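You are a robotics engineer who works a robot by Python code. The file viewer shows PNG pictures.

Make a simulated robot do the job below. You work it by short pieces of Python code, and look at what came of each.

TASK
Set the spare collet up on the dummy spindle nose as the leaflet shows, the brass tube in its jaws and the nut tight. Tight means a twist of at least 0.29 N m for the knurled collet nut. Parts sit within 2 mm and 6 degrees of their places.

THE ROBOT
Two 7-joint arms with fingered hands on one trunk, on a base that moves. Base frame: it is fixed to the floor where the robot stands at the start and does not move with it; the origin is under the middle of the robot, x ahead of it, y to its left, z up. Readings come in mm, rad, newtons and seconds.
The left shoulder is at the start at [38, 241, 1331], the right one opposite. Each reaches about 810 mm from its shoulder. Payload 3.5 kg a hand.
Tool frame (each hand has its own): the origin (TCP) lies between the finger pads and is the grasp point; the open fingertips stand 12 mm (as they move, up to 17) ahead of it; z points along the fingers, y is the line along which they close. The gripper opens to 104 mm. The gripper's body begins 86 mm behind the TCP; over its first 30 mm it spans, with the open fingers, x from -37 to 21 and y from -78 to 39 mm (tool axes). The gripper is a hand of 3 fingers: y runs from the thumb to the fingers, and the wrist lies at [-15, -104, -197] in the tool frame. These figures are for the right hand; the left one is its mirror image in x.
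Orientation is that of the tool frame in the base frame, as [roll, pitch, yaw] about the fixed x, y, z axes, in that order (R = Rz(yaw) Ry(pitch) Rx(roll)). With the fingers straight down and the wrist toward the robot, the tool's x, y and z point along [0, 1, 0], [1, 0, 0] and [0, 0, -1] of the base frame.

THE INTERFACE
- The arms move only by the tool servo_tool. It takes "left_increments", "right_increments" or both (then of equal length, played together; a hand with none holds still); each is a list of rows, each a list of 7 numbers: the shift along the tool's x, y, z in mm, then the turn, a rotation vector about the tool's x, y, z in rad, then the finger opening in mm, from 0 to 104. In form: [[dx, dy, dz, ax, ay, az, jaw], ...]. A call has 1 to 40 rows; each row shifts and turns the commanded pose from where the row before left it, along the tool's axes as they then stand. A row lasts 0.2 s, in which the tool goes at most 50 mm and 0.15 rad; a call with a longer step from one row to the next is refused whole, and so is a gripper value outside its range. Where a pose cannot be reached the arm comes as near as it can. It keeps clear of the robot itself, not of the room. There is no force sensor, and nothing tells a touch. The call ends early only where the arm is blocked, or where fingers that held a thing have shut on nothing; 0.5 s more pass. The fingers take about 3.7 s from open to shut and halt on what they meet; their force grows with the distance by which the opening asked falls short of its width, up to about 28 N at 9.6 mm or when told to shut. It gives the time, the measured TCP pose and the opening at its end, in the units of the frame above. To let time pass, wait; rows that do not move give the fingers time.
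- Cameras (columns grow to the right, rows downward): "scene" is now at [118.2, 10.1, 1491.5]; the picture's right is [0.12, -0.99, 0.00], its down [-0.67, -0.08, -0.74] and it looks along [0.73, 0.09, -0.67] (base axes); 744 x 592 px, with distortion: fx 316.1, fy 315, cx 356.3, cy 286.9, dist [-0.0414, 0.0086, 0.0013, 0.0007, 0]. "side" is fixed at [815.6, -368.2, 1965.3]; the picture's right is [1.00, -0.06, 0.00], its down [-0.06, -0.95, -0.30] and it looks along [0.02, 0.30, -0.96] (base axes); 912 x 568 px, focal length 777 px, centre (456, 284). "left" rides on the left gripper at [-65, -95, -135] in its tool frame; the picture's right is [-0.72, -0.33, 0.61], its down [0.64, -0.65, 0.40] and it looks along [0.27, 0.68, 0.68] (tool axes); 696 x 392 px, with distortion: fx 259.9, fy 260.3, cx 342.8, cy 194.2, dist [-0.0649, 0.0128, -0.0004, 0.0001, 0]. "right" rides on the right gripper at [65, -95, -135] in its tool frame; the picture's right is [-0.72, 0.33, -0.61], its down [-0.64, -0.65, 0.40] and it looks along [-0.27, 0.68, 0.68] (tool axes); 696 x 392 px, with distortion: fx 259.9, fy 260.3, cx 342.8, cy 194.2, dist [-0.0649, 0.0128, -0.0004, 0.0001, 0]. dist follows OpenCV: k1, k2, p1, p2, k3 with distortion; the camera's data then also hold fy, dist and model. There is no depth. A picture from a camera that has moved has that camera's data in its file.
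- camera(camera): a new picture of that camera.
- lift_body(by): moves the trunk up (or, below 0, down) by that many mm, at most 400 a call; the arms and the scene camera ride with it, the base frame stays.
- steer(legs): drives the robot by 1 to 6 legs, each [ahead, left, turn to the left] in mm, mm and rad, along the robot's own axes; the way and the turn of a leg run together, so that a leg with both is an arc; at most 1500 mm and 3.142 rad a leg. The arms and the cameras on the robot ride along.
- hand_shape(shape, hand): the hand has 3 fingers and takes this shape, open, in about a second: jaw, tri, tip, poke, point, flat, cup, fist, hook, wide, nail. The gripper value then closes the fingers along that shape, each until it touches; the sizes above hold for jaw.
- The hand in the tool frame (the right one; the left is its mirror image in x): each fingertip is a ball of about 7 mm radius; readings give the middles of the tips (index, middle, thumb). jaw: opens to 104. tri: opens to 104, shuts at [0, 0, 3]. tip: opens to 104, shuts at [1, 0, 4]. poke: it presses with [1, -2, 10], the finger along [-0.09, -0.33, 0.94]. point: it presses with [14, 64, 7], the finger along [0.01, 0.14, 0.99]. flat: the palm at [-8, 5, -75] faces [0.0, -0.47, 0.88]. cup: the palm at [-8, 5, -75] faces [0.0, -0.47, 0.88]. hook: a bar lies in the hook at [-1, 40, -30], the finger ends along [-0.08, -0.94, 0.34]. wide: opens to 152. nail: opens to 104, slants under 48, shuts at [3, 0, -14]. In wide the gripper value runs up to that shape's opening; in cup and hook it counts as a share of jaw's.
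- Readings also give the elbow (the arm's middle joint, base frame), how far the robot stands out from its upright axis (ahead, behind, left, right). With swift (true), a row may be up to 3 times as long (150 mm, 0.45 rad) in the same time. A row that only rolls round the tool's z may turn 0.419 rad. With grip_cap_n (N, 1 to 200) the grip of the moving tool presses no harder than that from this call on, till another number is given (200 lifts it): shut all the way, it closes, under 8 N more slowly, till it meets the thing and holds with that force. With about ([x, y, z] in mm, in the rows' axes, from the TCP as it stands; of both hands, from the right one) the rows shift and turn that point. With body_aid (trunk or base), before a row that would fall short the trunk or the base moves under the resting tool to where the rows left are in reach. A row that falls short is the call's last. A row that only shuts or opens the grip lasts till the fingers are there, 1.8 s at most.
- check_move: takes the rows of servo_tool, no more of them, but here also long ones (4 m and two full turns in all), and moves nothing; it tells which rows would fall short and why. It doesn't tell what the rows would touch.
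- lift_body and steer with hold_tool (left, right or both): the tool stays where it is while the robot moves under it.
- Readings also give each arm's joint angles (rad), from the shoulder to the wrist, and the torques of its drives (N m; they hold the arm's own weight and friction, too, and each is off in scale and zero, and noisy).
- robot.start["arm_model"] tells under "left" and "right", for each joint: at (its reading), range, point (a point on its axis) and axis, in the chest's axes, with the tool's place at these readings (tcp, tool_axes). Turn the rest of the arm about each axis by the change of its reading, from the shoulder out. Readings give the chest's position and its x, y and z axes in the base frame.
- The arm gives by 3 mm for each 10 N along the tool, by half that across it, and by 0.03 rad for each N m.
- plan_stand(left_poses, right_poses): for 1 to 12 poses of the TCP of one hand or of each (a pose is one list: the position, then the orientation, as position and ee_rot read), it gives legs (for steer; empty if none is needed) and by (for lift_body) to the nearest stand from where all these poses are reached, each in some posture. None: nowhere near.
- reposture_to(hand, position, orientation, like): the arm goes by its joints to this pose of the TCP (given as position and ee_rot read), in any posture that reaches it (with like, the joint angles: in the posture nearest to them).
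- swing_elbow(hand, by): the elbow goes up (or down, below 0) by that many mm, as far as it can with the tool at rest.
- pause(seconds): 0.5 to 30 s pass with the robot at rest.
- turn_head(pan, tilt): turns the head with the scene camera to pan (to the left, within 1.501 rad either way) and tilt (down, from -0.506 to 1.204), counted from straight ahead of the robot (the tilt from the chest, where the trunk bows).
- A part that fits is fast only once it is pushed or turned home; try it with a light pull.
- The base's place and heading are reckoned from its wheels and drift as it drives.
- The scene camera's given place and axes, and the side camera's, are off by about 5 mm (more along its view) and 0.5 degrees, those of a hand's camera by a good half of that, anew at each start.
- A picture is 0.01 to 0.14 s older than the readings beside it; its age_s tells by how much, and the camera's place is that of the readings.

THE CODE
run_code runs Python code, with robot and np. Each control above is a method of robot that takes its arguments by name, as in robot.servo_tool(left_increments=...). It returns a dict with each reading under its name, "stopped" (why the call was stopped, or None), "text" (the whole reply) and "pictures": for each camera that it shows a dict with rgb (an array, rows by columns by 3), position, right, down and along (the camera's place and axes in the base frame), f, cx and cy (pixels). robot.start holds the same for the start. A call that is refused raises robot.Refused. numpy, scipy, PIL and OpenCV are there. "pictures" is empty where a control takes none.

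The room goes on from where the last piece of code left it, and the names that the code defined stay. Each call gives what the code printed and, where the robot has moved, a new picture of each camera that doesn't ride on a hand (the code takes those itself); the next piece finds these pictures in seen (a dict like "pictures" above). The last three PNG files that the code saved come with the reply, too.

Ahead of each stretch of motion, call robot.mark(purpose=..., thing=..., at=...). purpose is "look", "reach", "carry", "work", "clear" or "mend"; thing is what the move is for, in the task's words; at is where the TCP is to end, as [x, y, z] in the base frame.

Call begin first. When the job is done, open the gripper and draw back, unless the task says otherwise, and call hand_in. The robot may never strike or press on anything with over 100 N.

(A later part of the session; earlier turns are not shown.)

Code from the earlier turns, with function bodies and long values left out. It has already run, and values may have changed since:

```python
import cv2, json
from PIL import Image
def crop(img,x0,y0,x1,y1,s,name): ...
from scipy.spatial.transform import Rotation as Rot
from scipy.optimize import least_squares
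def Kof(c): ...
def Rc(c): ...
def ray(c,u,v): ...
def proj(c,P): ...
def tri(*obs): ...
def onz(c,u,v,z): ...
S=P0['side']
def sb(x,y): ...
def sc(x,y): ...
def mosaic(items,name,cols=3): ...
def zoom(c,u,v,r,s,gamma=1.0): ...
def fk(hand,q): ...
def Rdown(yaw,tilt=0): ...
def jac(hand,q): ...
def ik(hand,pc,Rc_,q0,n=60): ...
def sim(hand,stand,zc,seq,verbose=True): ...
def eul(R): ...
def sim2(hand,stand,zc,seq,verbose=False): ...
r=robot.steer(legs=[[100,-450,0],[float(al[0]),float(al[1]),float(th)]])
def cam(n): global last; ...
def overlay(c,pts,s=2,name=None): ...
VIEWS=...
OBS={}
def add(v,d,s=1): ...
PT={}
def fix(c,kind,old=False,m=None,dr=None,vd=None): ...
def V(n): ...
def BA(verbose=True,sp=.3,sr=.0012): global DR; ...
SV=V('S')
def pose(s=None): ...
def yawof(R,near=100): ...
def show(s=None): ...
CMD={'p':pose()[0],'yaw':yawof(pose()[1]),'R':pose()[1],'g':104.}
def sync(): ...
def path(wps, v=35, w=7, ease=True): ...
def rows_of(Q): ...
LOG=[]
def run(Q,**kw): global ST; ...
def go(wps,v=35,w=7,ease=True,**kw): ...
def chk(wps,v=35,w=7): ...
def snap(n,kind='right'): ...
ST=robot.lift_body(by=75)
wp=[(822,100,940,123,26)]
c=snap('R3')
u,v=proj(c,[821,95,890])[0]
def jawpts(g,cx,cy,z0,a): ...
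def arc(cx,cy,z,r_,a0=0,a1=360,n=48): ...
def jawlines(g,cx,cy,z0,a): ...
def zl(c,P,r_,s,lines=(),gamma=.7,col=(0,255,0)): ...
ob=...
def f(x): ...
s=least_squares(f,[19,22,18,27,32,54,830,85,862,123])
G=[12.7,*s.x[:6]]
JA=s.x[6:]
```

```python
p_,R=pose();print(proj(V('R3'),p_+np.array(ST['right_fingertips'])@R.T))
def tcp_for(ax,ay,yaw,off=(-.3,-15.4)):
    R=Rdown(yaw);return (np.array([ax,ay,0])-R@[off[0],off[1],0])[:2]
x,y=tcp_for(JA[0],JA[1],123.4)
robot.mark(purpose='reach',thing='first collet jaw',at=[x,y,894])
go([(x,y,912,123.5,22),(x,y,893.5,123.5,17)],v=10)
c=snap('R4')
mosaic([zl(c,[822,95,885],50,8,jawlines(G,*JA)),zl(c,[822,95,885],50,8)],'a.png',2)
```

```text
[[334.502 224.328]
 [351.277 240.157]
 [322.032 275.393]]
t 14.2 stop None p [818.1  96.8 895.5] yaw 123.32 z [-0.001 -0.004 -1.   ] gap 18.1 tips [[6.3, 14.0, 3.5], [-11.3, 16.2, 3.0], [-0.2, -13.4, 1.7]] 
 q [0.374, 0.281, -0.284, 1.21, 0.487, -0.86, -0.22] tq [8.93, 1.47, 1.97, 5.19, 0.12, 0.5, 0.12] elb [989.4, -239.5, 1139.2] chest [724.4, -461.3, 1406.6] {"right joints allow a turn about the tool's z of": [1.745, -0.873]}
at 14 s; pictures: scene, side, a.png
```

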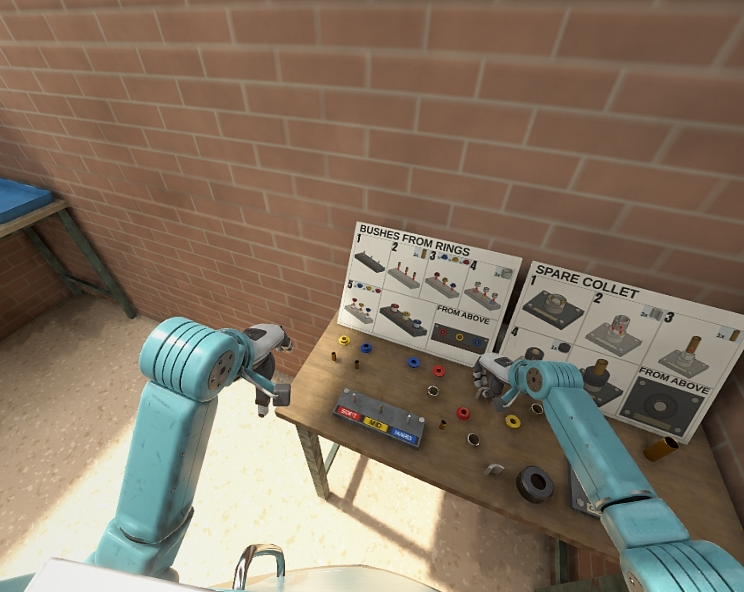

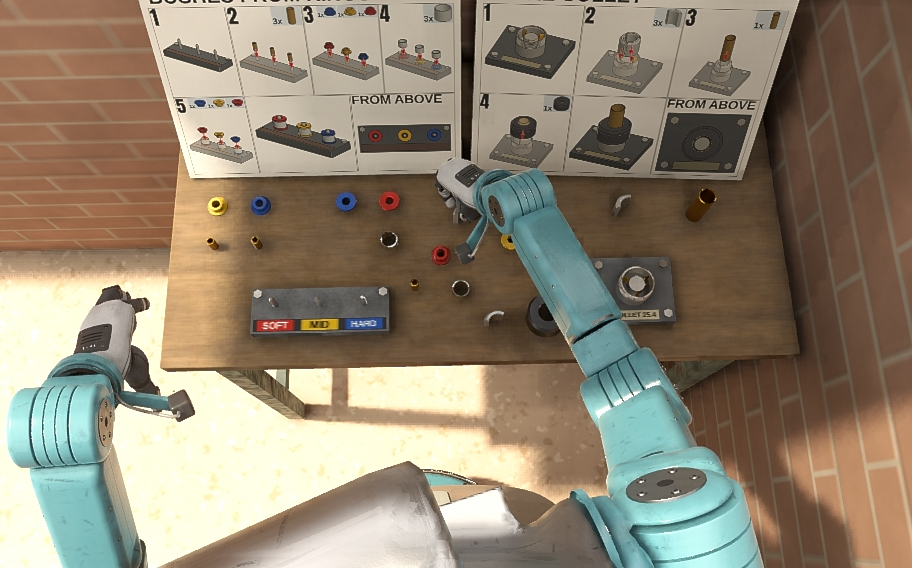

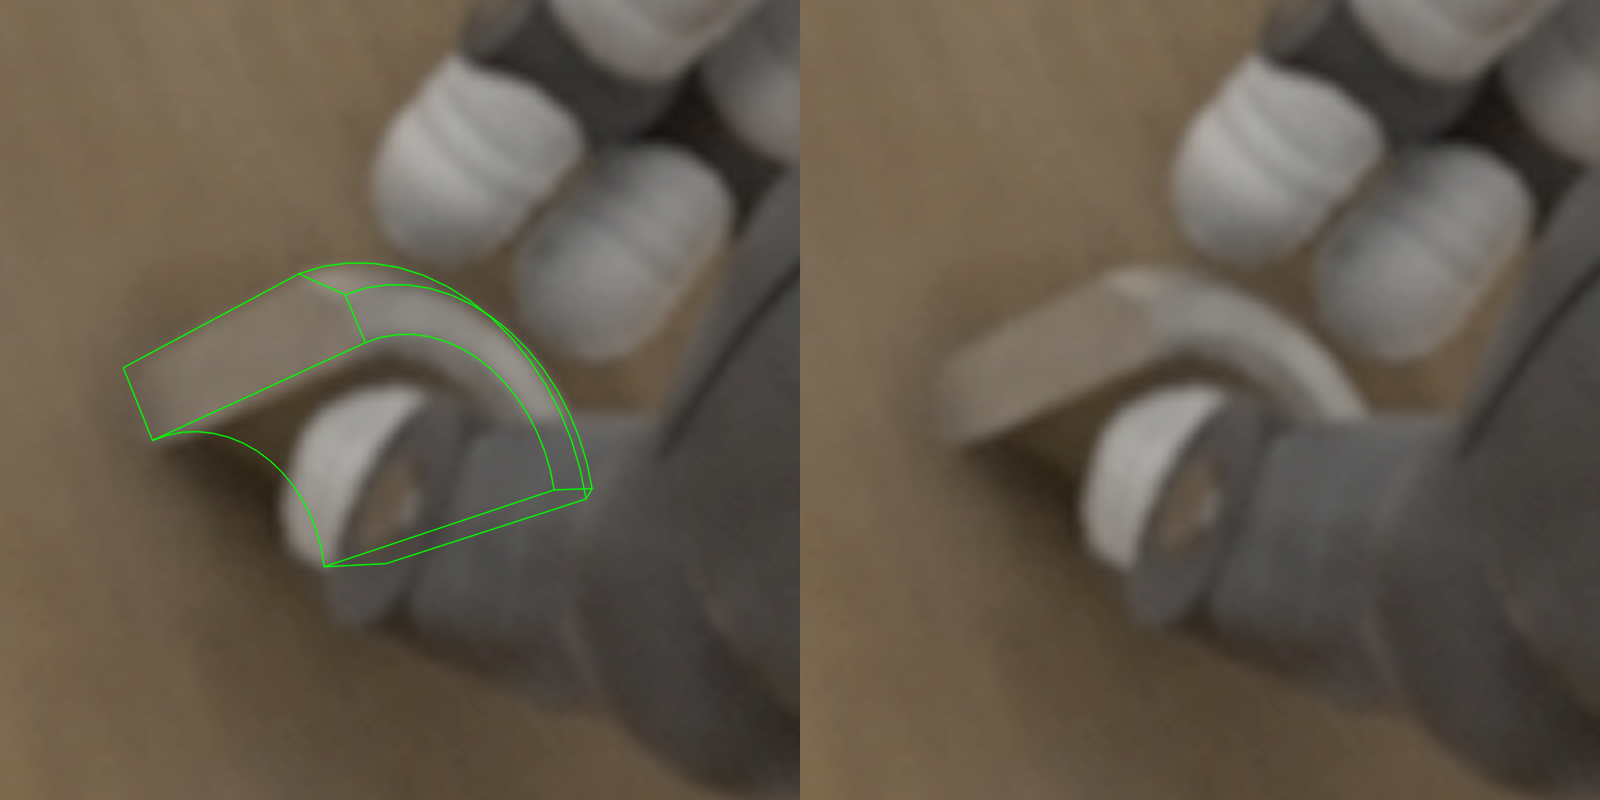

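```python
def nudge(d,dyaw=0,g=None,n=1,**kw):
    g=CMD['g'] if g is None else g;a=np.r_[CMD['p'],CMD['yaw'],CMD['g']];b=np.r_[CMD['p']+d,CMD['yaw']+dyaw,g]
    return run(np.array([a+(b-a)*(i+1)/n for i in range(n)]),**kw)
x_=robot.camera(camera='right');print([k for k in x_],x_['pictures']['right']['position'],VIEWS['R4'][0]['position'],pose()[0]+pose()[1]@[65,-95,-135])
nudge([2.2,-0.2,-2.4],g=14)
c=snap('R5')
mosaic([zl(c,[822,95,885],50,8,jawlines(G,*JA)),zl(c,[822,95,885],50,8)],'a.png',2)
```

```text
['stopped', 'text', 'taken', 'pictures'] [ 816.5  -17.7 1031.3] [ 816.5  -17.7 1031.3] [ 816.122  -17.773 1030.94 ]
t 14.9 stop None p [820.5  96.8 893.7] yaw 123.32 z [-0.001 -0.004 -1.   ] gap 14.0 tips [[6.3, 14.0, 3.5], [-10.6, 13.7, 3.6], [-0.6, -13.9, 2.9]] 
 q [0.375, 0.283, -0.283, 1.197, 0.496, -0.85, -0.229] tq [8.78, 2.08, 1.84, 5.36, 0.11, 0.45, 0.18] elb [991.5, -237.1, 1142.5] chest [724.4, -461.2, 1406.6] {"right joints allow a turn about the tool's z of": [1.745, -0.873]}
at 15 s; pictures: scene, side, a.png
```

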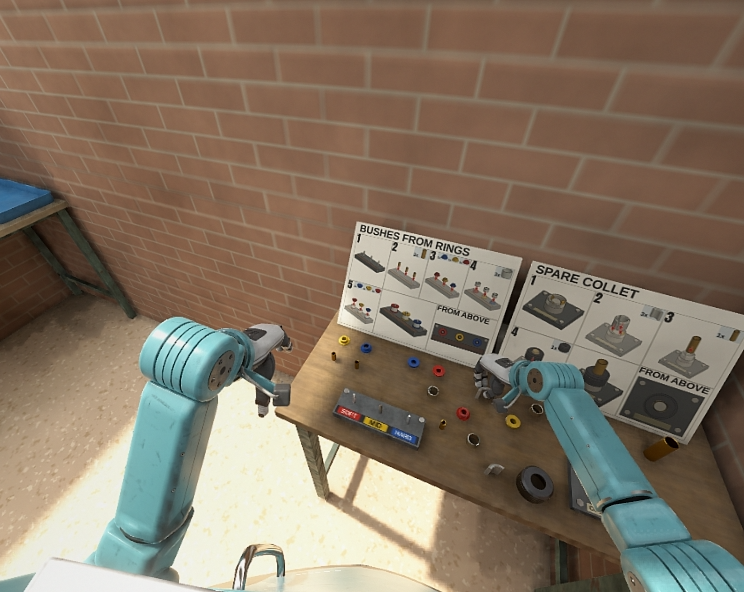

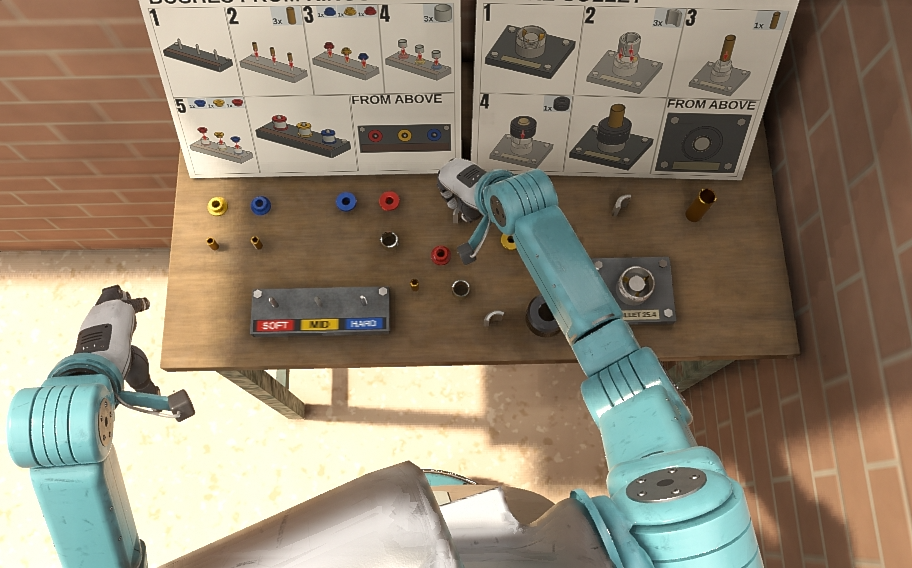

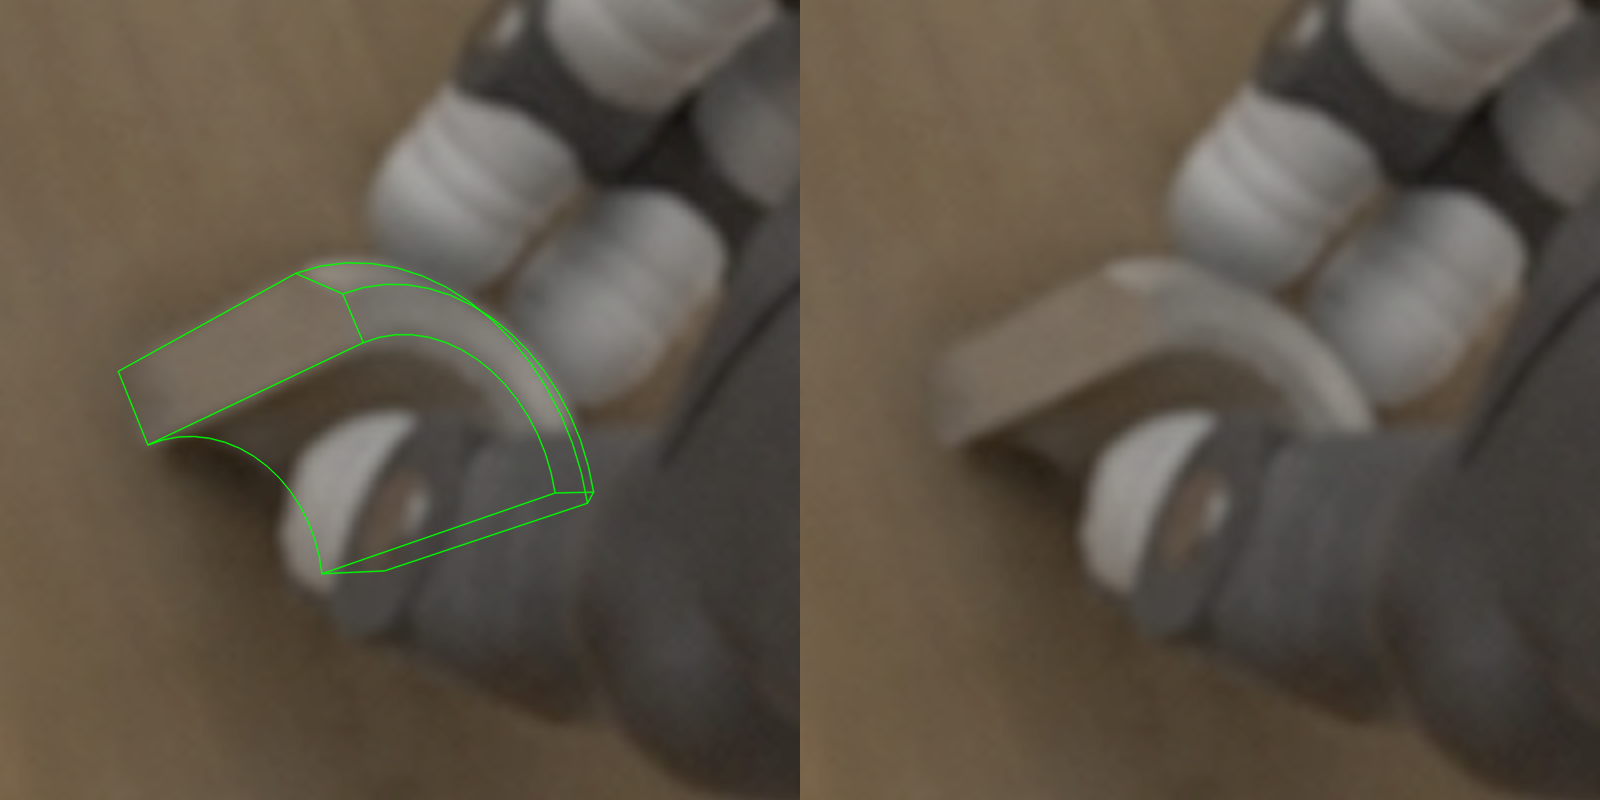

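```python
nudge([0,0,0],g=0,grip_cap_n=7)
c=snap('R6')
mosaic([zl(c,[822,95,885],50,8,jawlines(G,*JA)),zl(c,[822,95,885],50,8)],'a.png',2)
# nose in the fixed pictures
SV=V('S');NZ=PT['nose'].copy()
def noselines(cx,cy,zt,a=88,post=899,floor=884):
    L=[arc(cx,cy,zt,25),arc(cx,cy,zt,22.5),arc(cx,cy,post,12),arc(cx,cy,floor,20.5)]
    for k in range(3):
        t=np.radians(a+60+120*k);L.append(np.array([[cx+r_*np.cos(t),cy+r_*np.sin(t),zt-2] for r_ in (12,22)]))
    return L
bl=[onz(SV,*sb(*b)[1:],876) for b in [(674,379),(931,373),(953,571),(689,577)]];print(np.array(bl),[np.degrees(np.arctan2(*(bl[i]-bl[j])[[1,0]])) for i,j in ((1,0),(2,3),(0,3),(1,2))])
mosaic([zl(SV,NZ,28,14,noselines(*NZ)),zl(SV,NZ,28,14)],'b.png',2)
crop(S['rgb'],575,10,785,100,7,'c.png')
```

```text
t 16.3 stop None p [820.6  96.6 893.5] yaw 123.32 z [ 0.    -0.005 -1.   ] gap 3.9 tips [[6.3, 10.3, 4.0], [-11.4, 6.9, 4.8], [-0.9, -9.2, 3.6]] 
 q [0.374, 0.283, -0.284, 1.197, 0.496, -0.85, -0.229] tq [9.35, 1.73, 1.79, 4.94, 0.13, 0.53, 0.15] elb [991.5, -237.1, 1142.5] chest [724.4, -461.2, 1406.6] {"right joints allow a turn about the tool's z of": [1.745, -0.873]}
[[1021.597    5.878  876.   ]
 [1116.967    4.867  876.   ]
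 [1116.294  -71.129  876.   ]
 [1020.253  -70.005  876.   ]] [np.float64(-0.6075083883745516), np.float64(-0.671069695112709), np.float64(88.98551298986823), np.float64(89.49239493554234)]
at 16 s; pictures: scene, side, a.png, b.png, c.png
```

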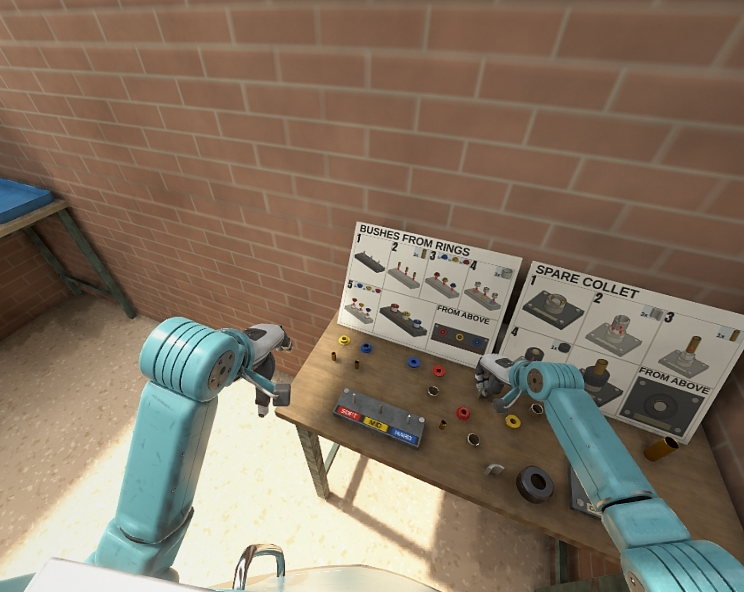

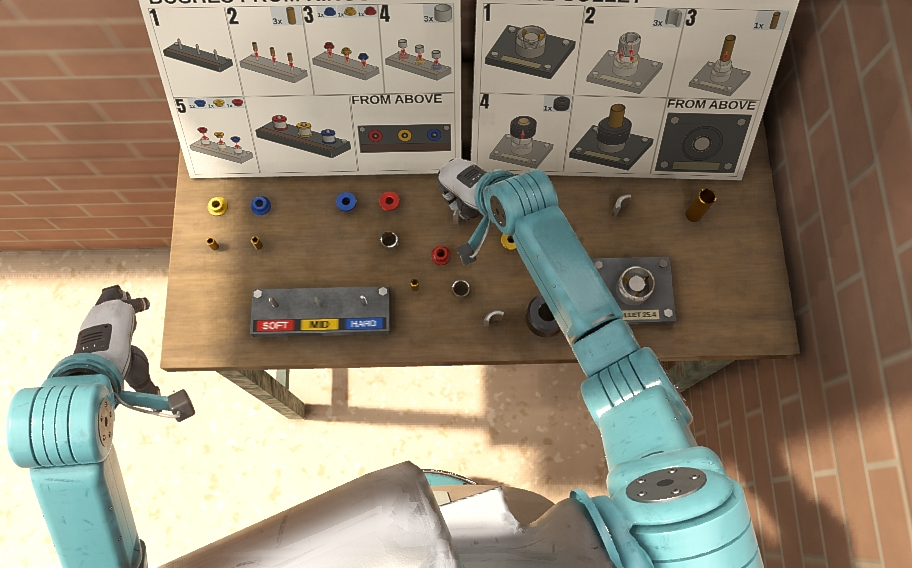

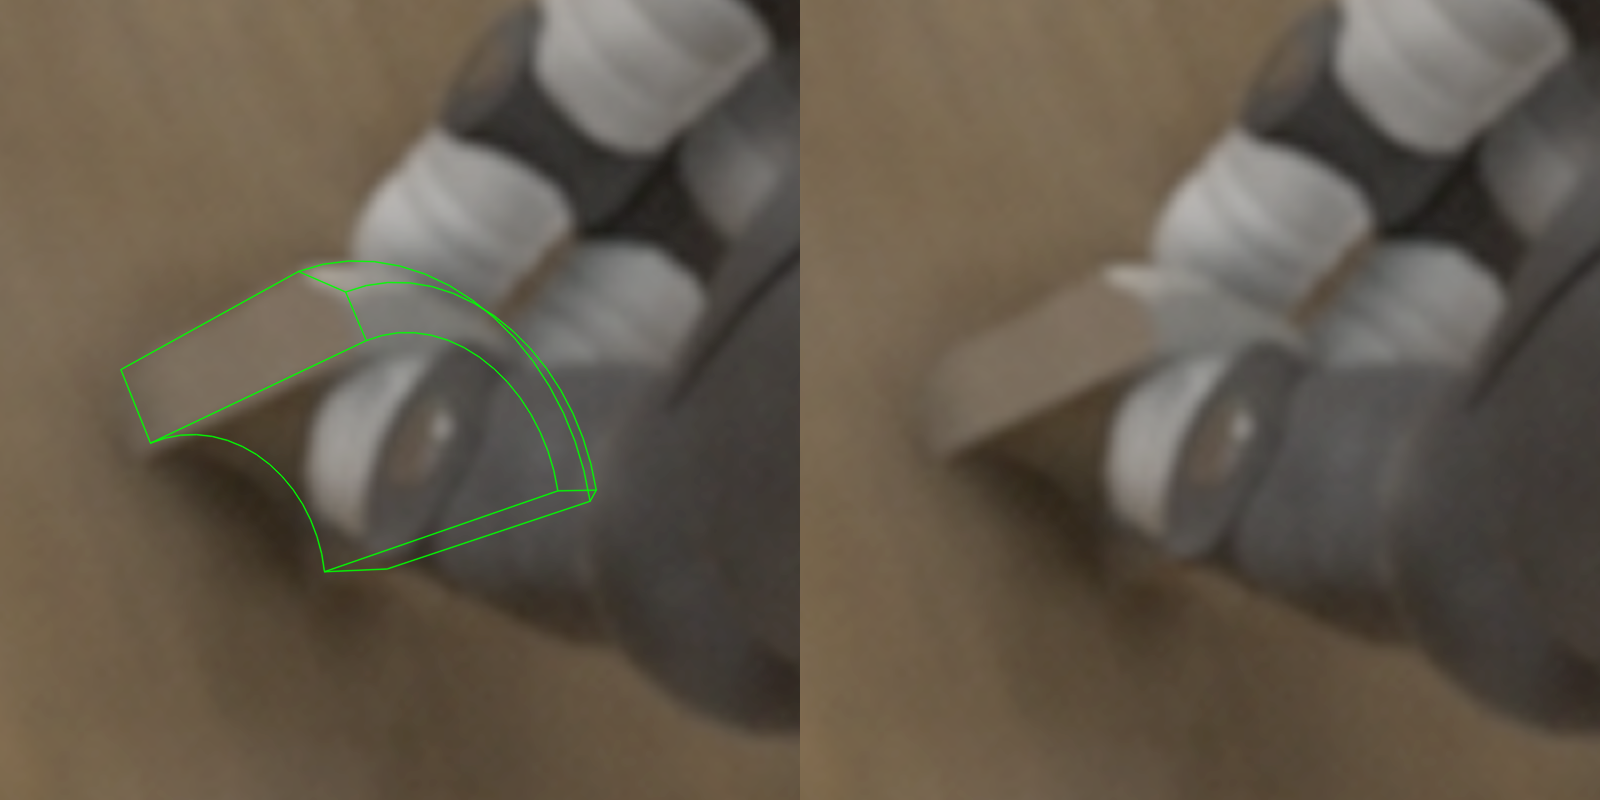

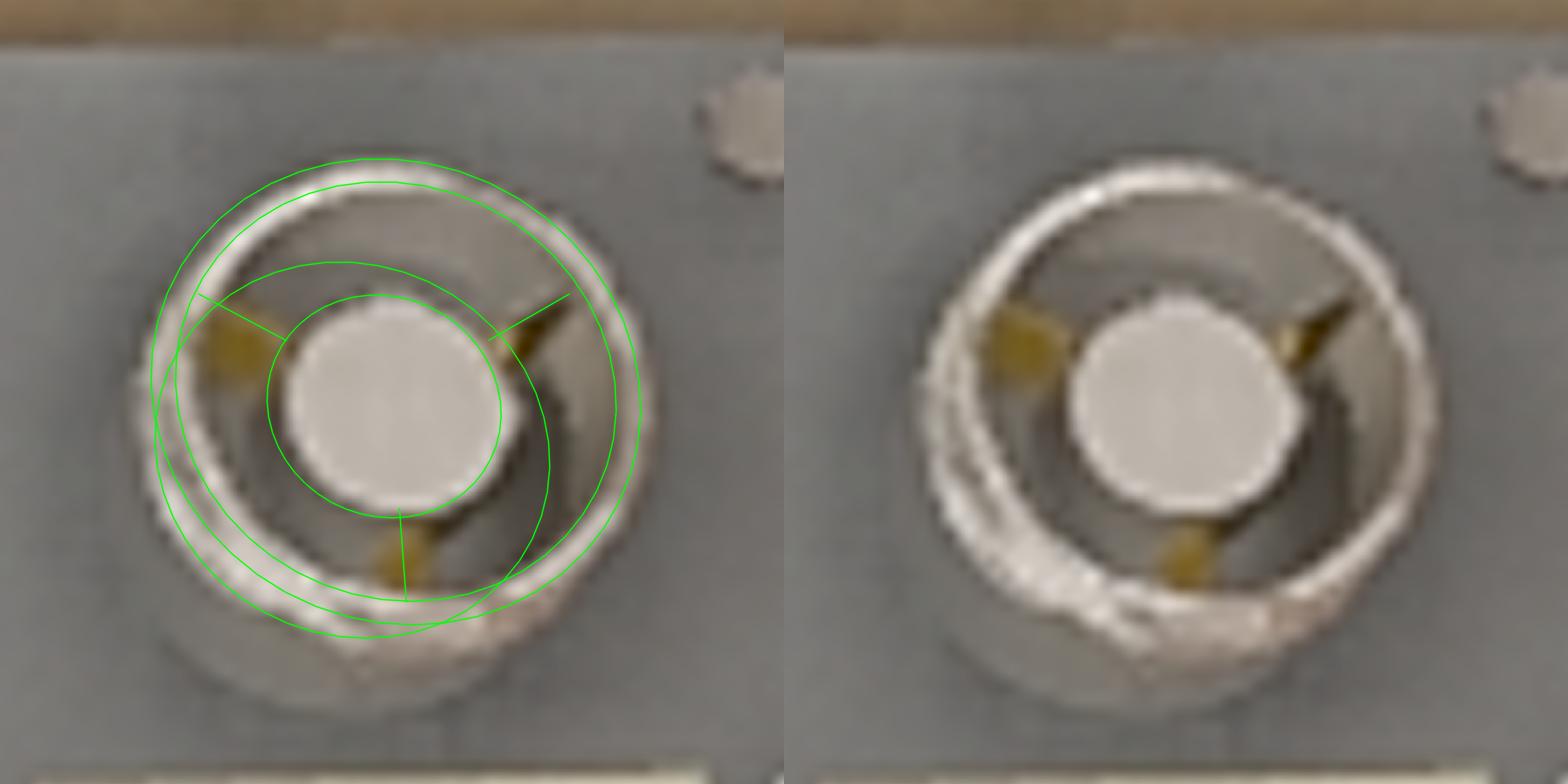

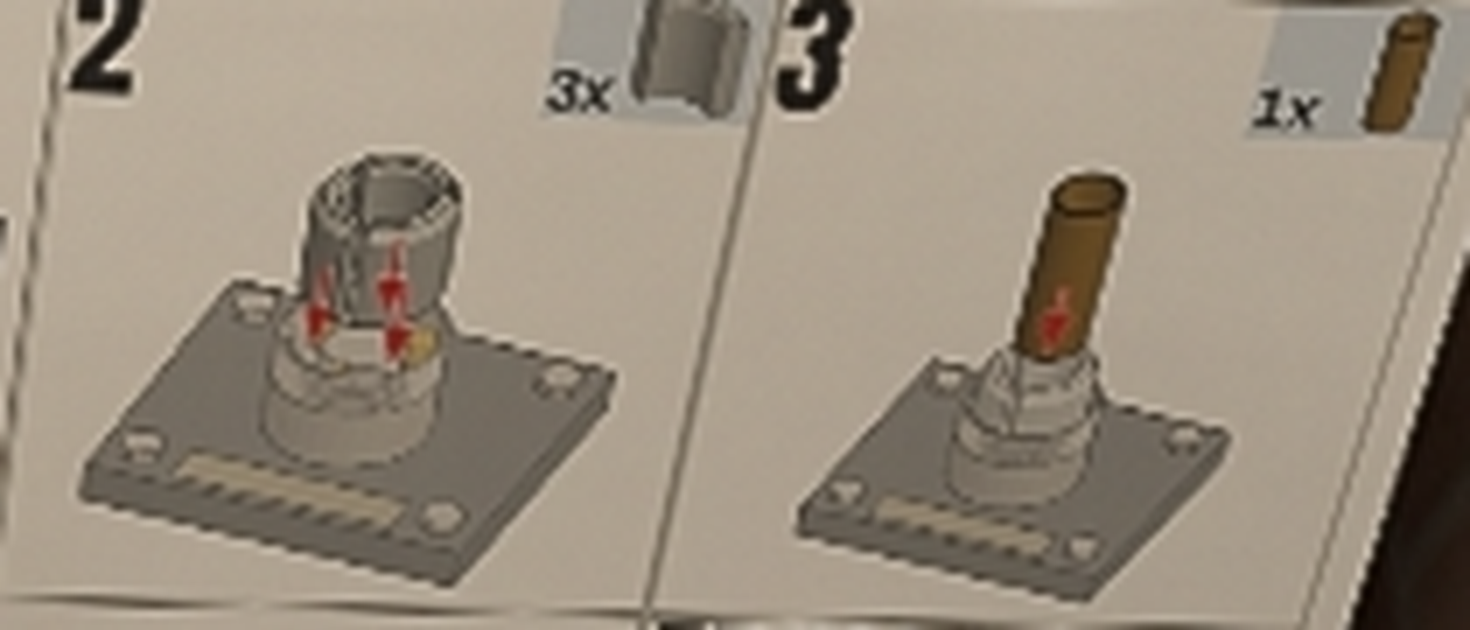

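```python
NX,NY,NA=1068.8,-32.6,89.3
x,y=tcp_for(NX,NY,NA,(-.6,-15.6))
robot.mark(purpose='carry',thing='first collet jaw',at=[x,y,921])
p0=CMD['p']
go([(p0[0],p0[1],925,123.5,0,15),(p0[0]+40,p0[1]-18,960,118,0,30),(x-25,y+10,965,NA+2,0,40),(x,y,953,NA,0,15)])
c=snap('R7');_=overlay(c,list(PT.values())+bl,2,'b.png')
def held(off=(-.6,-15.6,30.9),da=0,rv=(0,0)):
    p_,R=pose();Rj=R@Rot.from_rotvec(np.radians([rv[0],rv[1],0])).as_matrix()@Rdown(90).T
    return [l@Rj.T+p_+R@np.array(off) for l in jawlines(G,0,0,0,90+da)]
mosaic([zl(c,[NX,NY,920],50,8,held()+noselines(NX,NY,904,NA,902,890)),zl(c,[NX,NY,920],50,8)],'a.png',2)
```

```text
t 19.3 stop None p [1067.4  -16.7  953.9] yaw 89.28 z [-0.003  0.002 -1.   ] gap 2.7 tips [[7.0, 8.7, 3.8], [-9.8, 6.7, 4.1], [0.6, -9.1, 3.6]] 
 q [-0.314, 0.487, 0.309, 1.894, 0.438, -1.028, 0.195] tq [2.45, 6.95, 2.99, 4.72, 0.02, 0.67, 0.1] elb [1109.6, -399.6, 1151.1] chest [724.4, -461.2, 1406.5] {"right joints allow a turn about the tool's z of": [3.84, -3.316]}
at 19 s; pictures: scene, side, b.png, a.png
```

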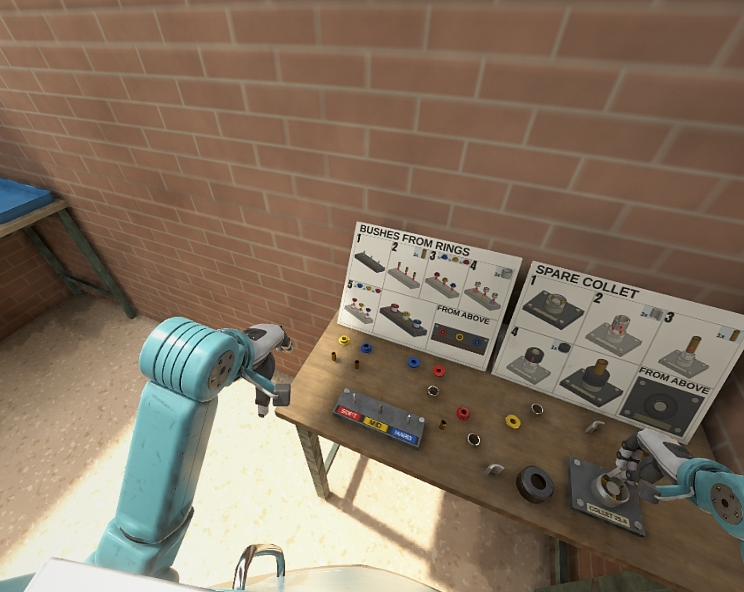

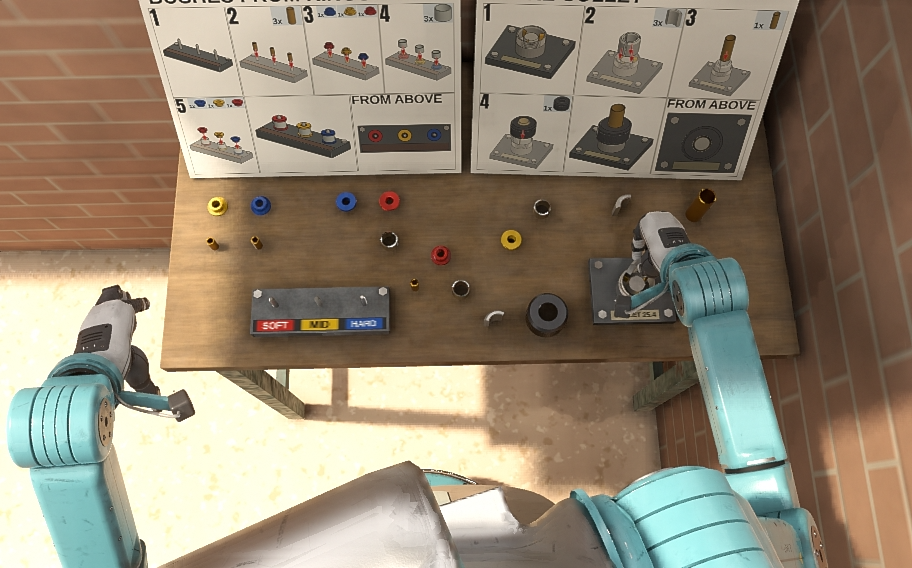

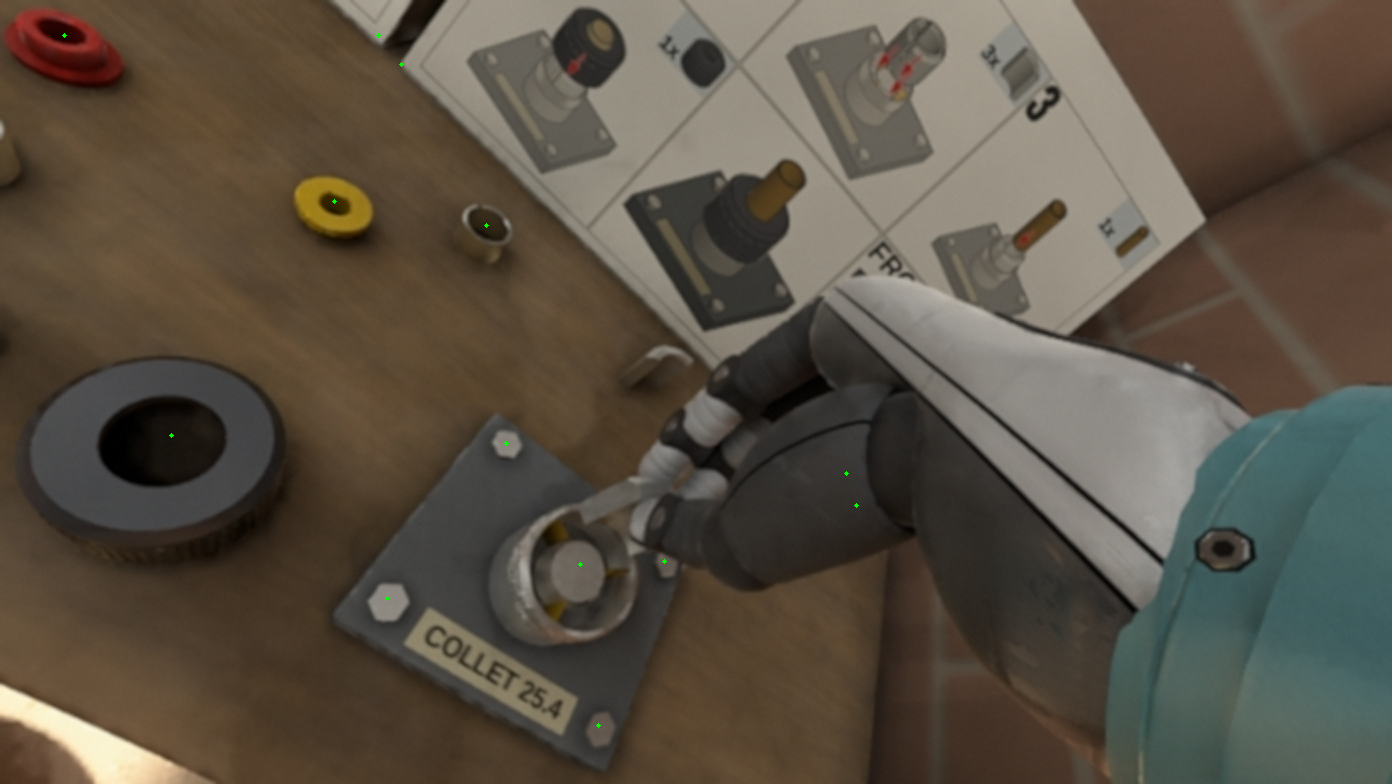

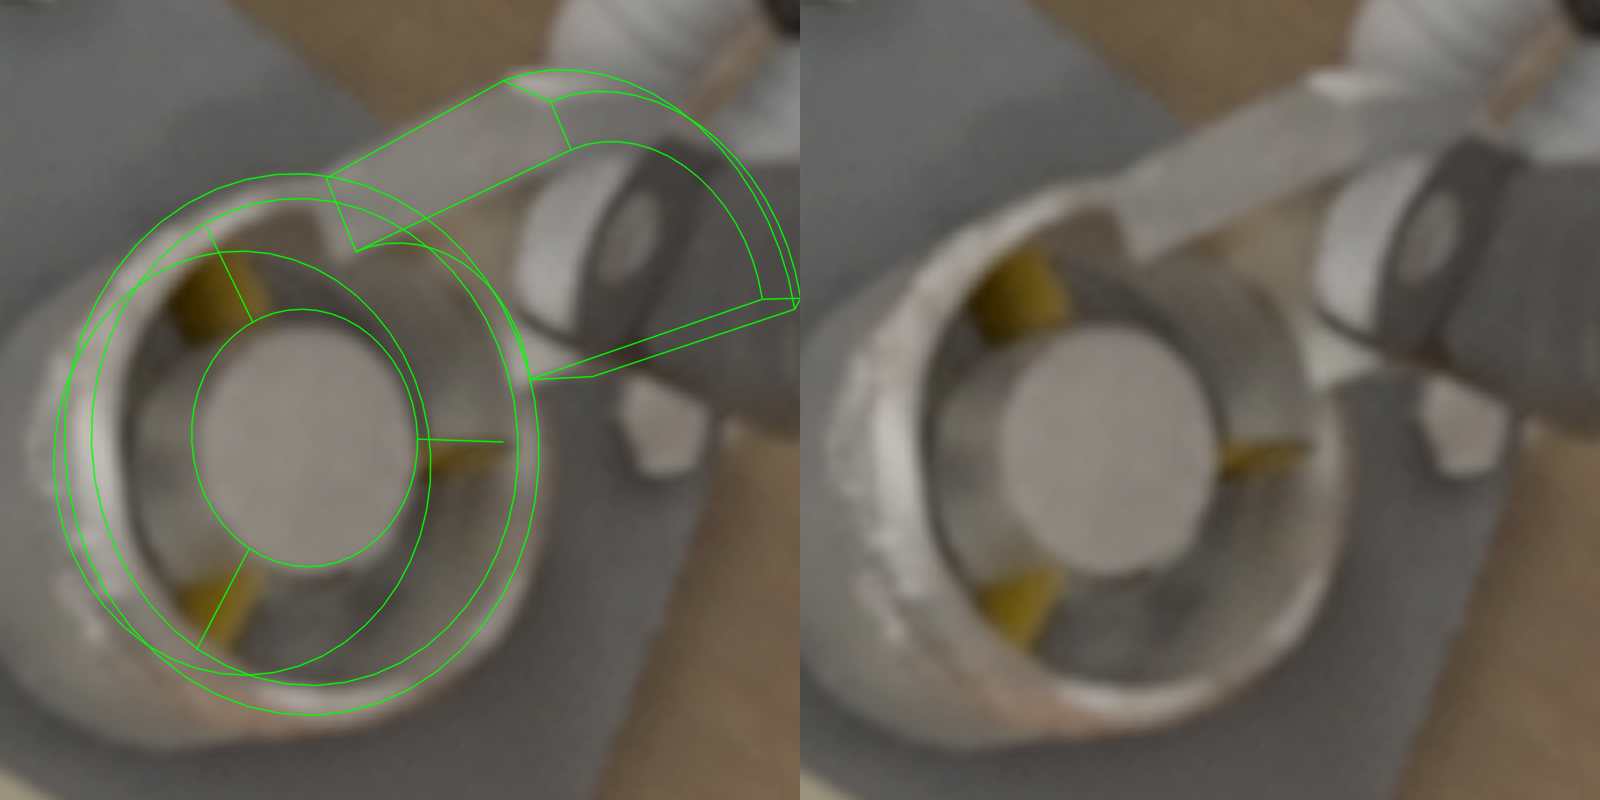

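```python
def z2p(c,P,r_,s):
    u,v=np.round(proj(c,P)[0]);return lambda x,y:(u-r_+x/s,v-r_+y/s)
Z=z2p(V('R7'),[NX,NY,920],50,8);ZS=z2p(SV,NZ,28,14)
add('R7',dict(red=(63,34),yellow=(335,204),ring2=(487,226),b1=(507,443),b4=(388,602),b3=(600,729),nut=(166,440),l2BL=(404,66)),2)
OBS[('R7','post')]=Z(311,447);OBS[('S','post')]=ZS(399,406)
for n,b in zip(('b1','b2','b3','b4'),[(674,379),(931,373),(953,571),(689,577)]): OBS[('S',n)]=sb(*b)[1:]
OBS[('R7','b2')]=Z(665,425)
for k in [('C1','nut'),('R0','nut'),('C0','nose')]: OBS.pop(k,None)
BA()
def fitheld(view,obs,s=None):
    p_,R=pose(s);c=V(view);d=jawpts(G,0,0,0,90)
    def f(x):
        Rj=R@Rot.from_rotvec(np.radians(x[3:])).as_matrix()@Rdown(90).T
        top=x[:3]+R.T@Rj@[0,16,27]
        return np.r_[np.concatenate([(proj(c,Rj@d[k]+p_+R@x[:3])[0]-o)/.4 for k,o in obs.items()]),x[3:]/[3,3,4],(top-[-.5,.4,3.9])/[1,.7,.5]]
    s_=least_squares(f,[-.6,-15.6,30.9,0,0,0]);x=s_.x
    print('\nheld',x,'res',s_.fun.round(1),'\n bottom axis at',p_+R@x[:3],'yaw',yawof(R@Rot.from_rotvec(np.radians(x[3:])).as_matrix(),CMD['yaw']));return x
def heldl(x):
    p_,R=pose();Rj=R@Rot.from_rotvec(np.radians(x[3:])).as_matrix()@Rdown(90).T
    return [l@Rj.T+p_+R@x[:3] for l in jawlines(G,0,0,0,90)]
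HX=fitheld('R7',{k:Z(*v) for k,v in dict(Lbi=(342,263),Lbo=(313,193),Lso=(505,80),Lto=(552,103),Rbi=(520,388)).items()})
print('bolt mean',np.mean([PT['b%d'%i] for i in (1,2,3,4)],0),PT['post'],CMD)
NX,NY,NT=PT['post']
def noselines(cx,cy,zt,a=88,post=899,floor=884):
    L=[arc(cx,cy,zt,24.3),arc(cx,cy,zt,21.8),arc(cx,cy,post,11.5),arc(cx,cy,floor,21)]
    for k in range(3):
        t=np.radians(a+60+120*k);L.append(np.array([[cx+r_*np.cos(t),cy+r_*np.sin(t),zt] for r_ in (12,21)]))
    return L
c=V('R7');mosaic([zl(c,[NX,NY,920],50,8,heldl(HX)+noselines(NX,NY,NT,NA,NT,NT-14)),zl(V('S'),PT['post'],28,14,noselines(NX,NY,NT,NA,NT,NT-14))],'a.png',2)
```

```text
S rms 0.28 []
C0 rms 0.17 []
R0 rms 0.26 []
L0 rms 0.40 [('yel2', [-1.2, -0.3])]
R1 rms 0.36 []
C1 rms 0.29 []
L1 rms 0.29 []
R3 rms 0.14 []
R7 rms 0.14 []
{'side': array([ 0.457,  0.462, -2.191,  0.002, -0.001, -0.004]), 'scene': array([-0.468, -3.138, -0.737, -0.008, -0.006, -0.002]), 'right': array([-1.41 , -1.365,  0.035, -0.002,  0.005,  0.002]), 'left': array([ 0.567,  1.527, -0.307, -0.002, -0.002,  0.004])} [-27.706  12.82    0.024]
b1 [1021.3    4.3  878. ]; b2 [1117.     2.2  878.7]; b3 [1116.3  -72.8  877.4]; b4 [1020.6  -71.4  875.7]; blue2 [515.  123.8 869.6]; blueflat [646.5 121.8 870.9]; boltL [520.7 -24.5 882.9]; boltR [702.9 -27.4 883.6]; brass1 [447.8  59.1 884. ]; brass2 [513.7  58.8 884.2]; brass3 [749.3 -16.1 885.8]; l1BL [405.2 173.3 864.1]; l1BR [824.5 162.6 871.3]; l2BL [839.8 167.4 862.8]; l2BR [1257.4  136.3  870.2]; nut [939.7 -69.6 893.8]; post [1069.2  -34.   901.7]; red [788.5  33.  869.7]; redflat [713.  120.3 871. ]; ring [816.5 -25.6 878.9]; ring2 [945.2  99.  876.6]; ring3 [712.1  55.2 877. ]; tube [1179.5   86.7  927.2]; yel2 [449.1 124.6 869.5]; yellow [895.6  50.7 872.3]; 
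held [  0.398 -17.774  30.226   3.217   1.166  -1.565] res [ 0.8  0.3 -0.2 -0.7 -0.5  0.8  0.5 -0.7 -0.   0.1  1.1  0.4 -0.4  0.8 -1.   0.5] 
 bottom axis at [1066.688  -34.419  923.647] yaw 90.88700430107002
bolt mean [1068.802  -34.415  877.46 ] [1069.17   -33.967  901.671] {'p': array([1068.391,  -16.994,  953.   ]), 'yaw': np.float64(89.29999999999998), 'R': array([[-1.   ,  0.012,  0.   ],
       [ 0.012,  1.   ,  0.   ],
       [ 0.   ,  0.   , -1.   ]]), 'g': np.float64(0.0)}
at 19 s; pictures: a.png
```

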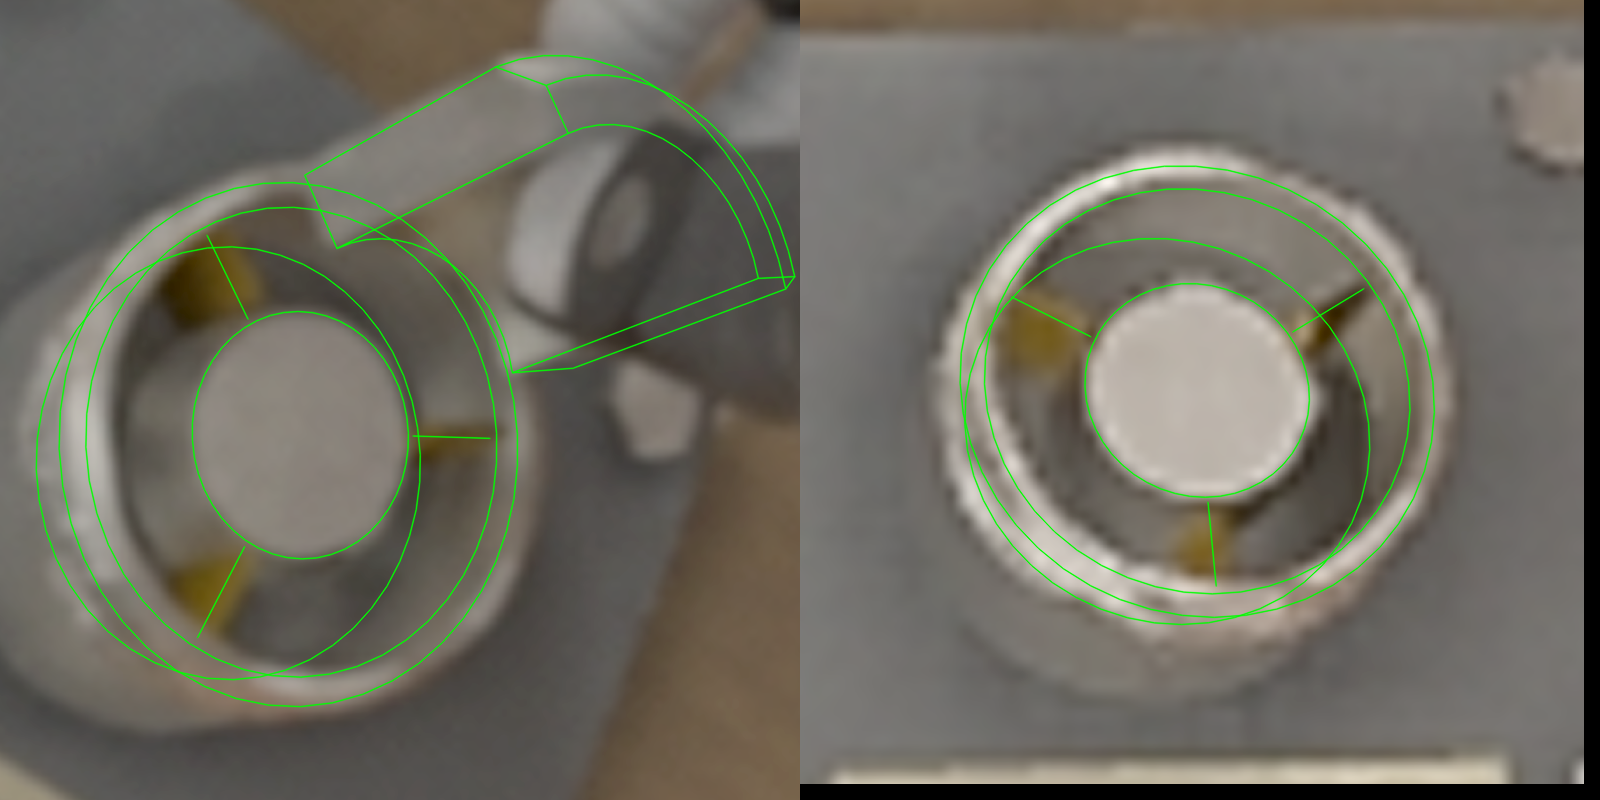

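```python
NX,NY,NA=1069.1,-34.1,89.0
def NL(): return [arc(NX,NY,904.5,25),arc(NX,NY,904.5,21.7),arc(NX,NY,901.7,11.7)]+[np.array([[NX+r_*np.cos(t),NY+r_*np.sin(t),902] for r_ in (12,21)]) for t in np.radians(NA+np.array([60,180,300]))]
def foot(x=None):
    x=HX if x is None else x;p_,R=pose();return p_+R@x[:3]
def look(n):
    global Z
    c=snap(n);Z=z2p(c,[NX,NY,912],50,8);mosaic([zl(c,[NX,NY,912],50,8,heldl(HX)+NL()),zl(c,[NX,NY,912],50,8)],'a.png',2);print('foot',foot()-[NX,NY,0])
nudge([2.8,0.5,-17],dyaw=-1.3,n=3);look('R8')
```

```text
t 20.3 stop None p [1071.8  -15.5  938.1] yaw 88.02 z [ 0.001  0.001 -1.   ] gap 2.7 tips [[7.0, 8.7, 3.8], [-9.8, 6.7, 4.1], [0.6, -9.1, 3.6]] 
 q [-0.302, 0.464, 0.295, 1.838, 0.405, -0.983, 0.197] tq [2.53, 6.18, 2.99, 4.97, -0.11, 0.64, 0.13] elb [1101.6, -399.8, 1145.7] chest [724.4, -461.2, 1406.6] {"right joints allow a turn about the tool's z of": [3.665, -3.316]}
foot [  1.719   0.867 907.863]
at 20 s; pictures: scene, side, a.png
```

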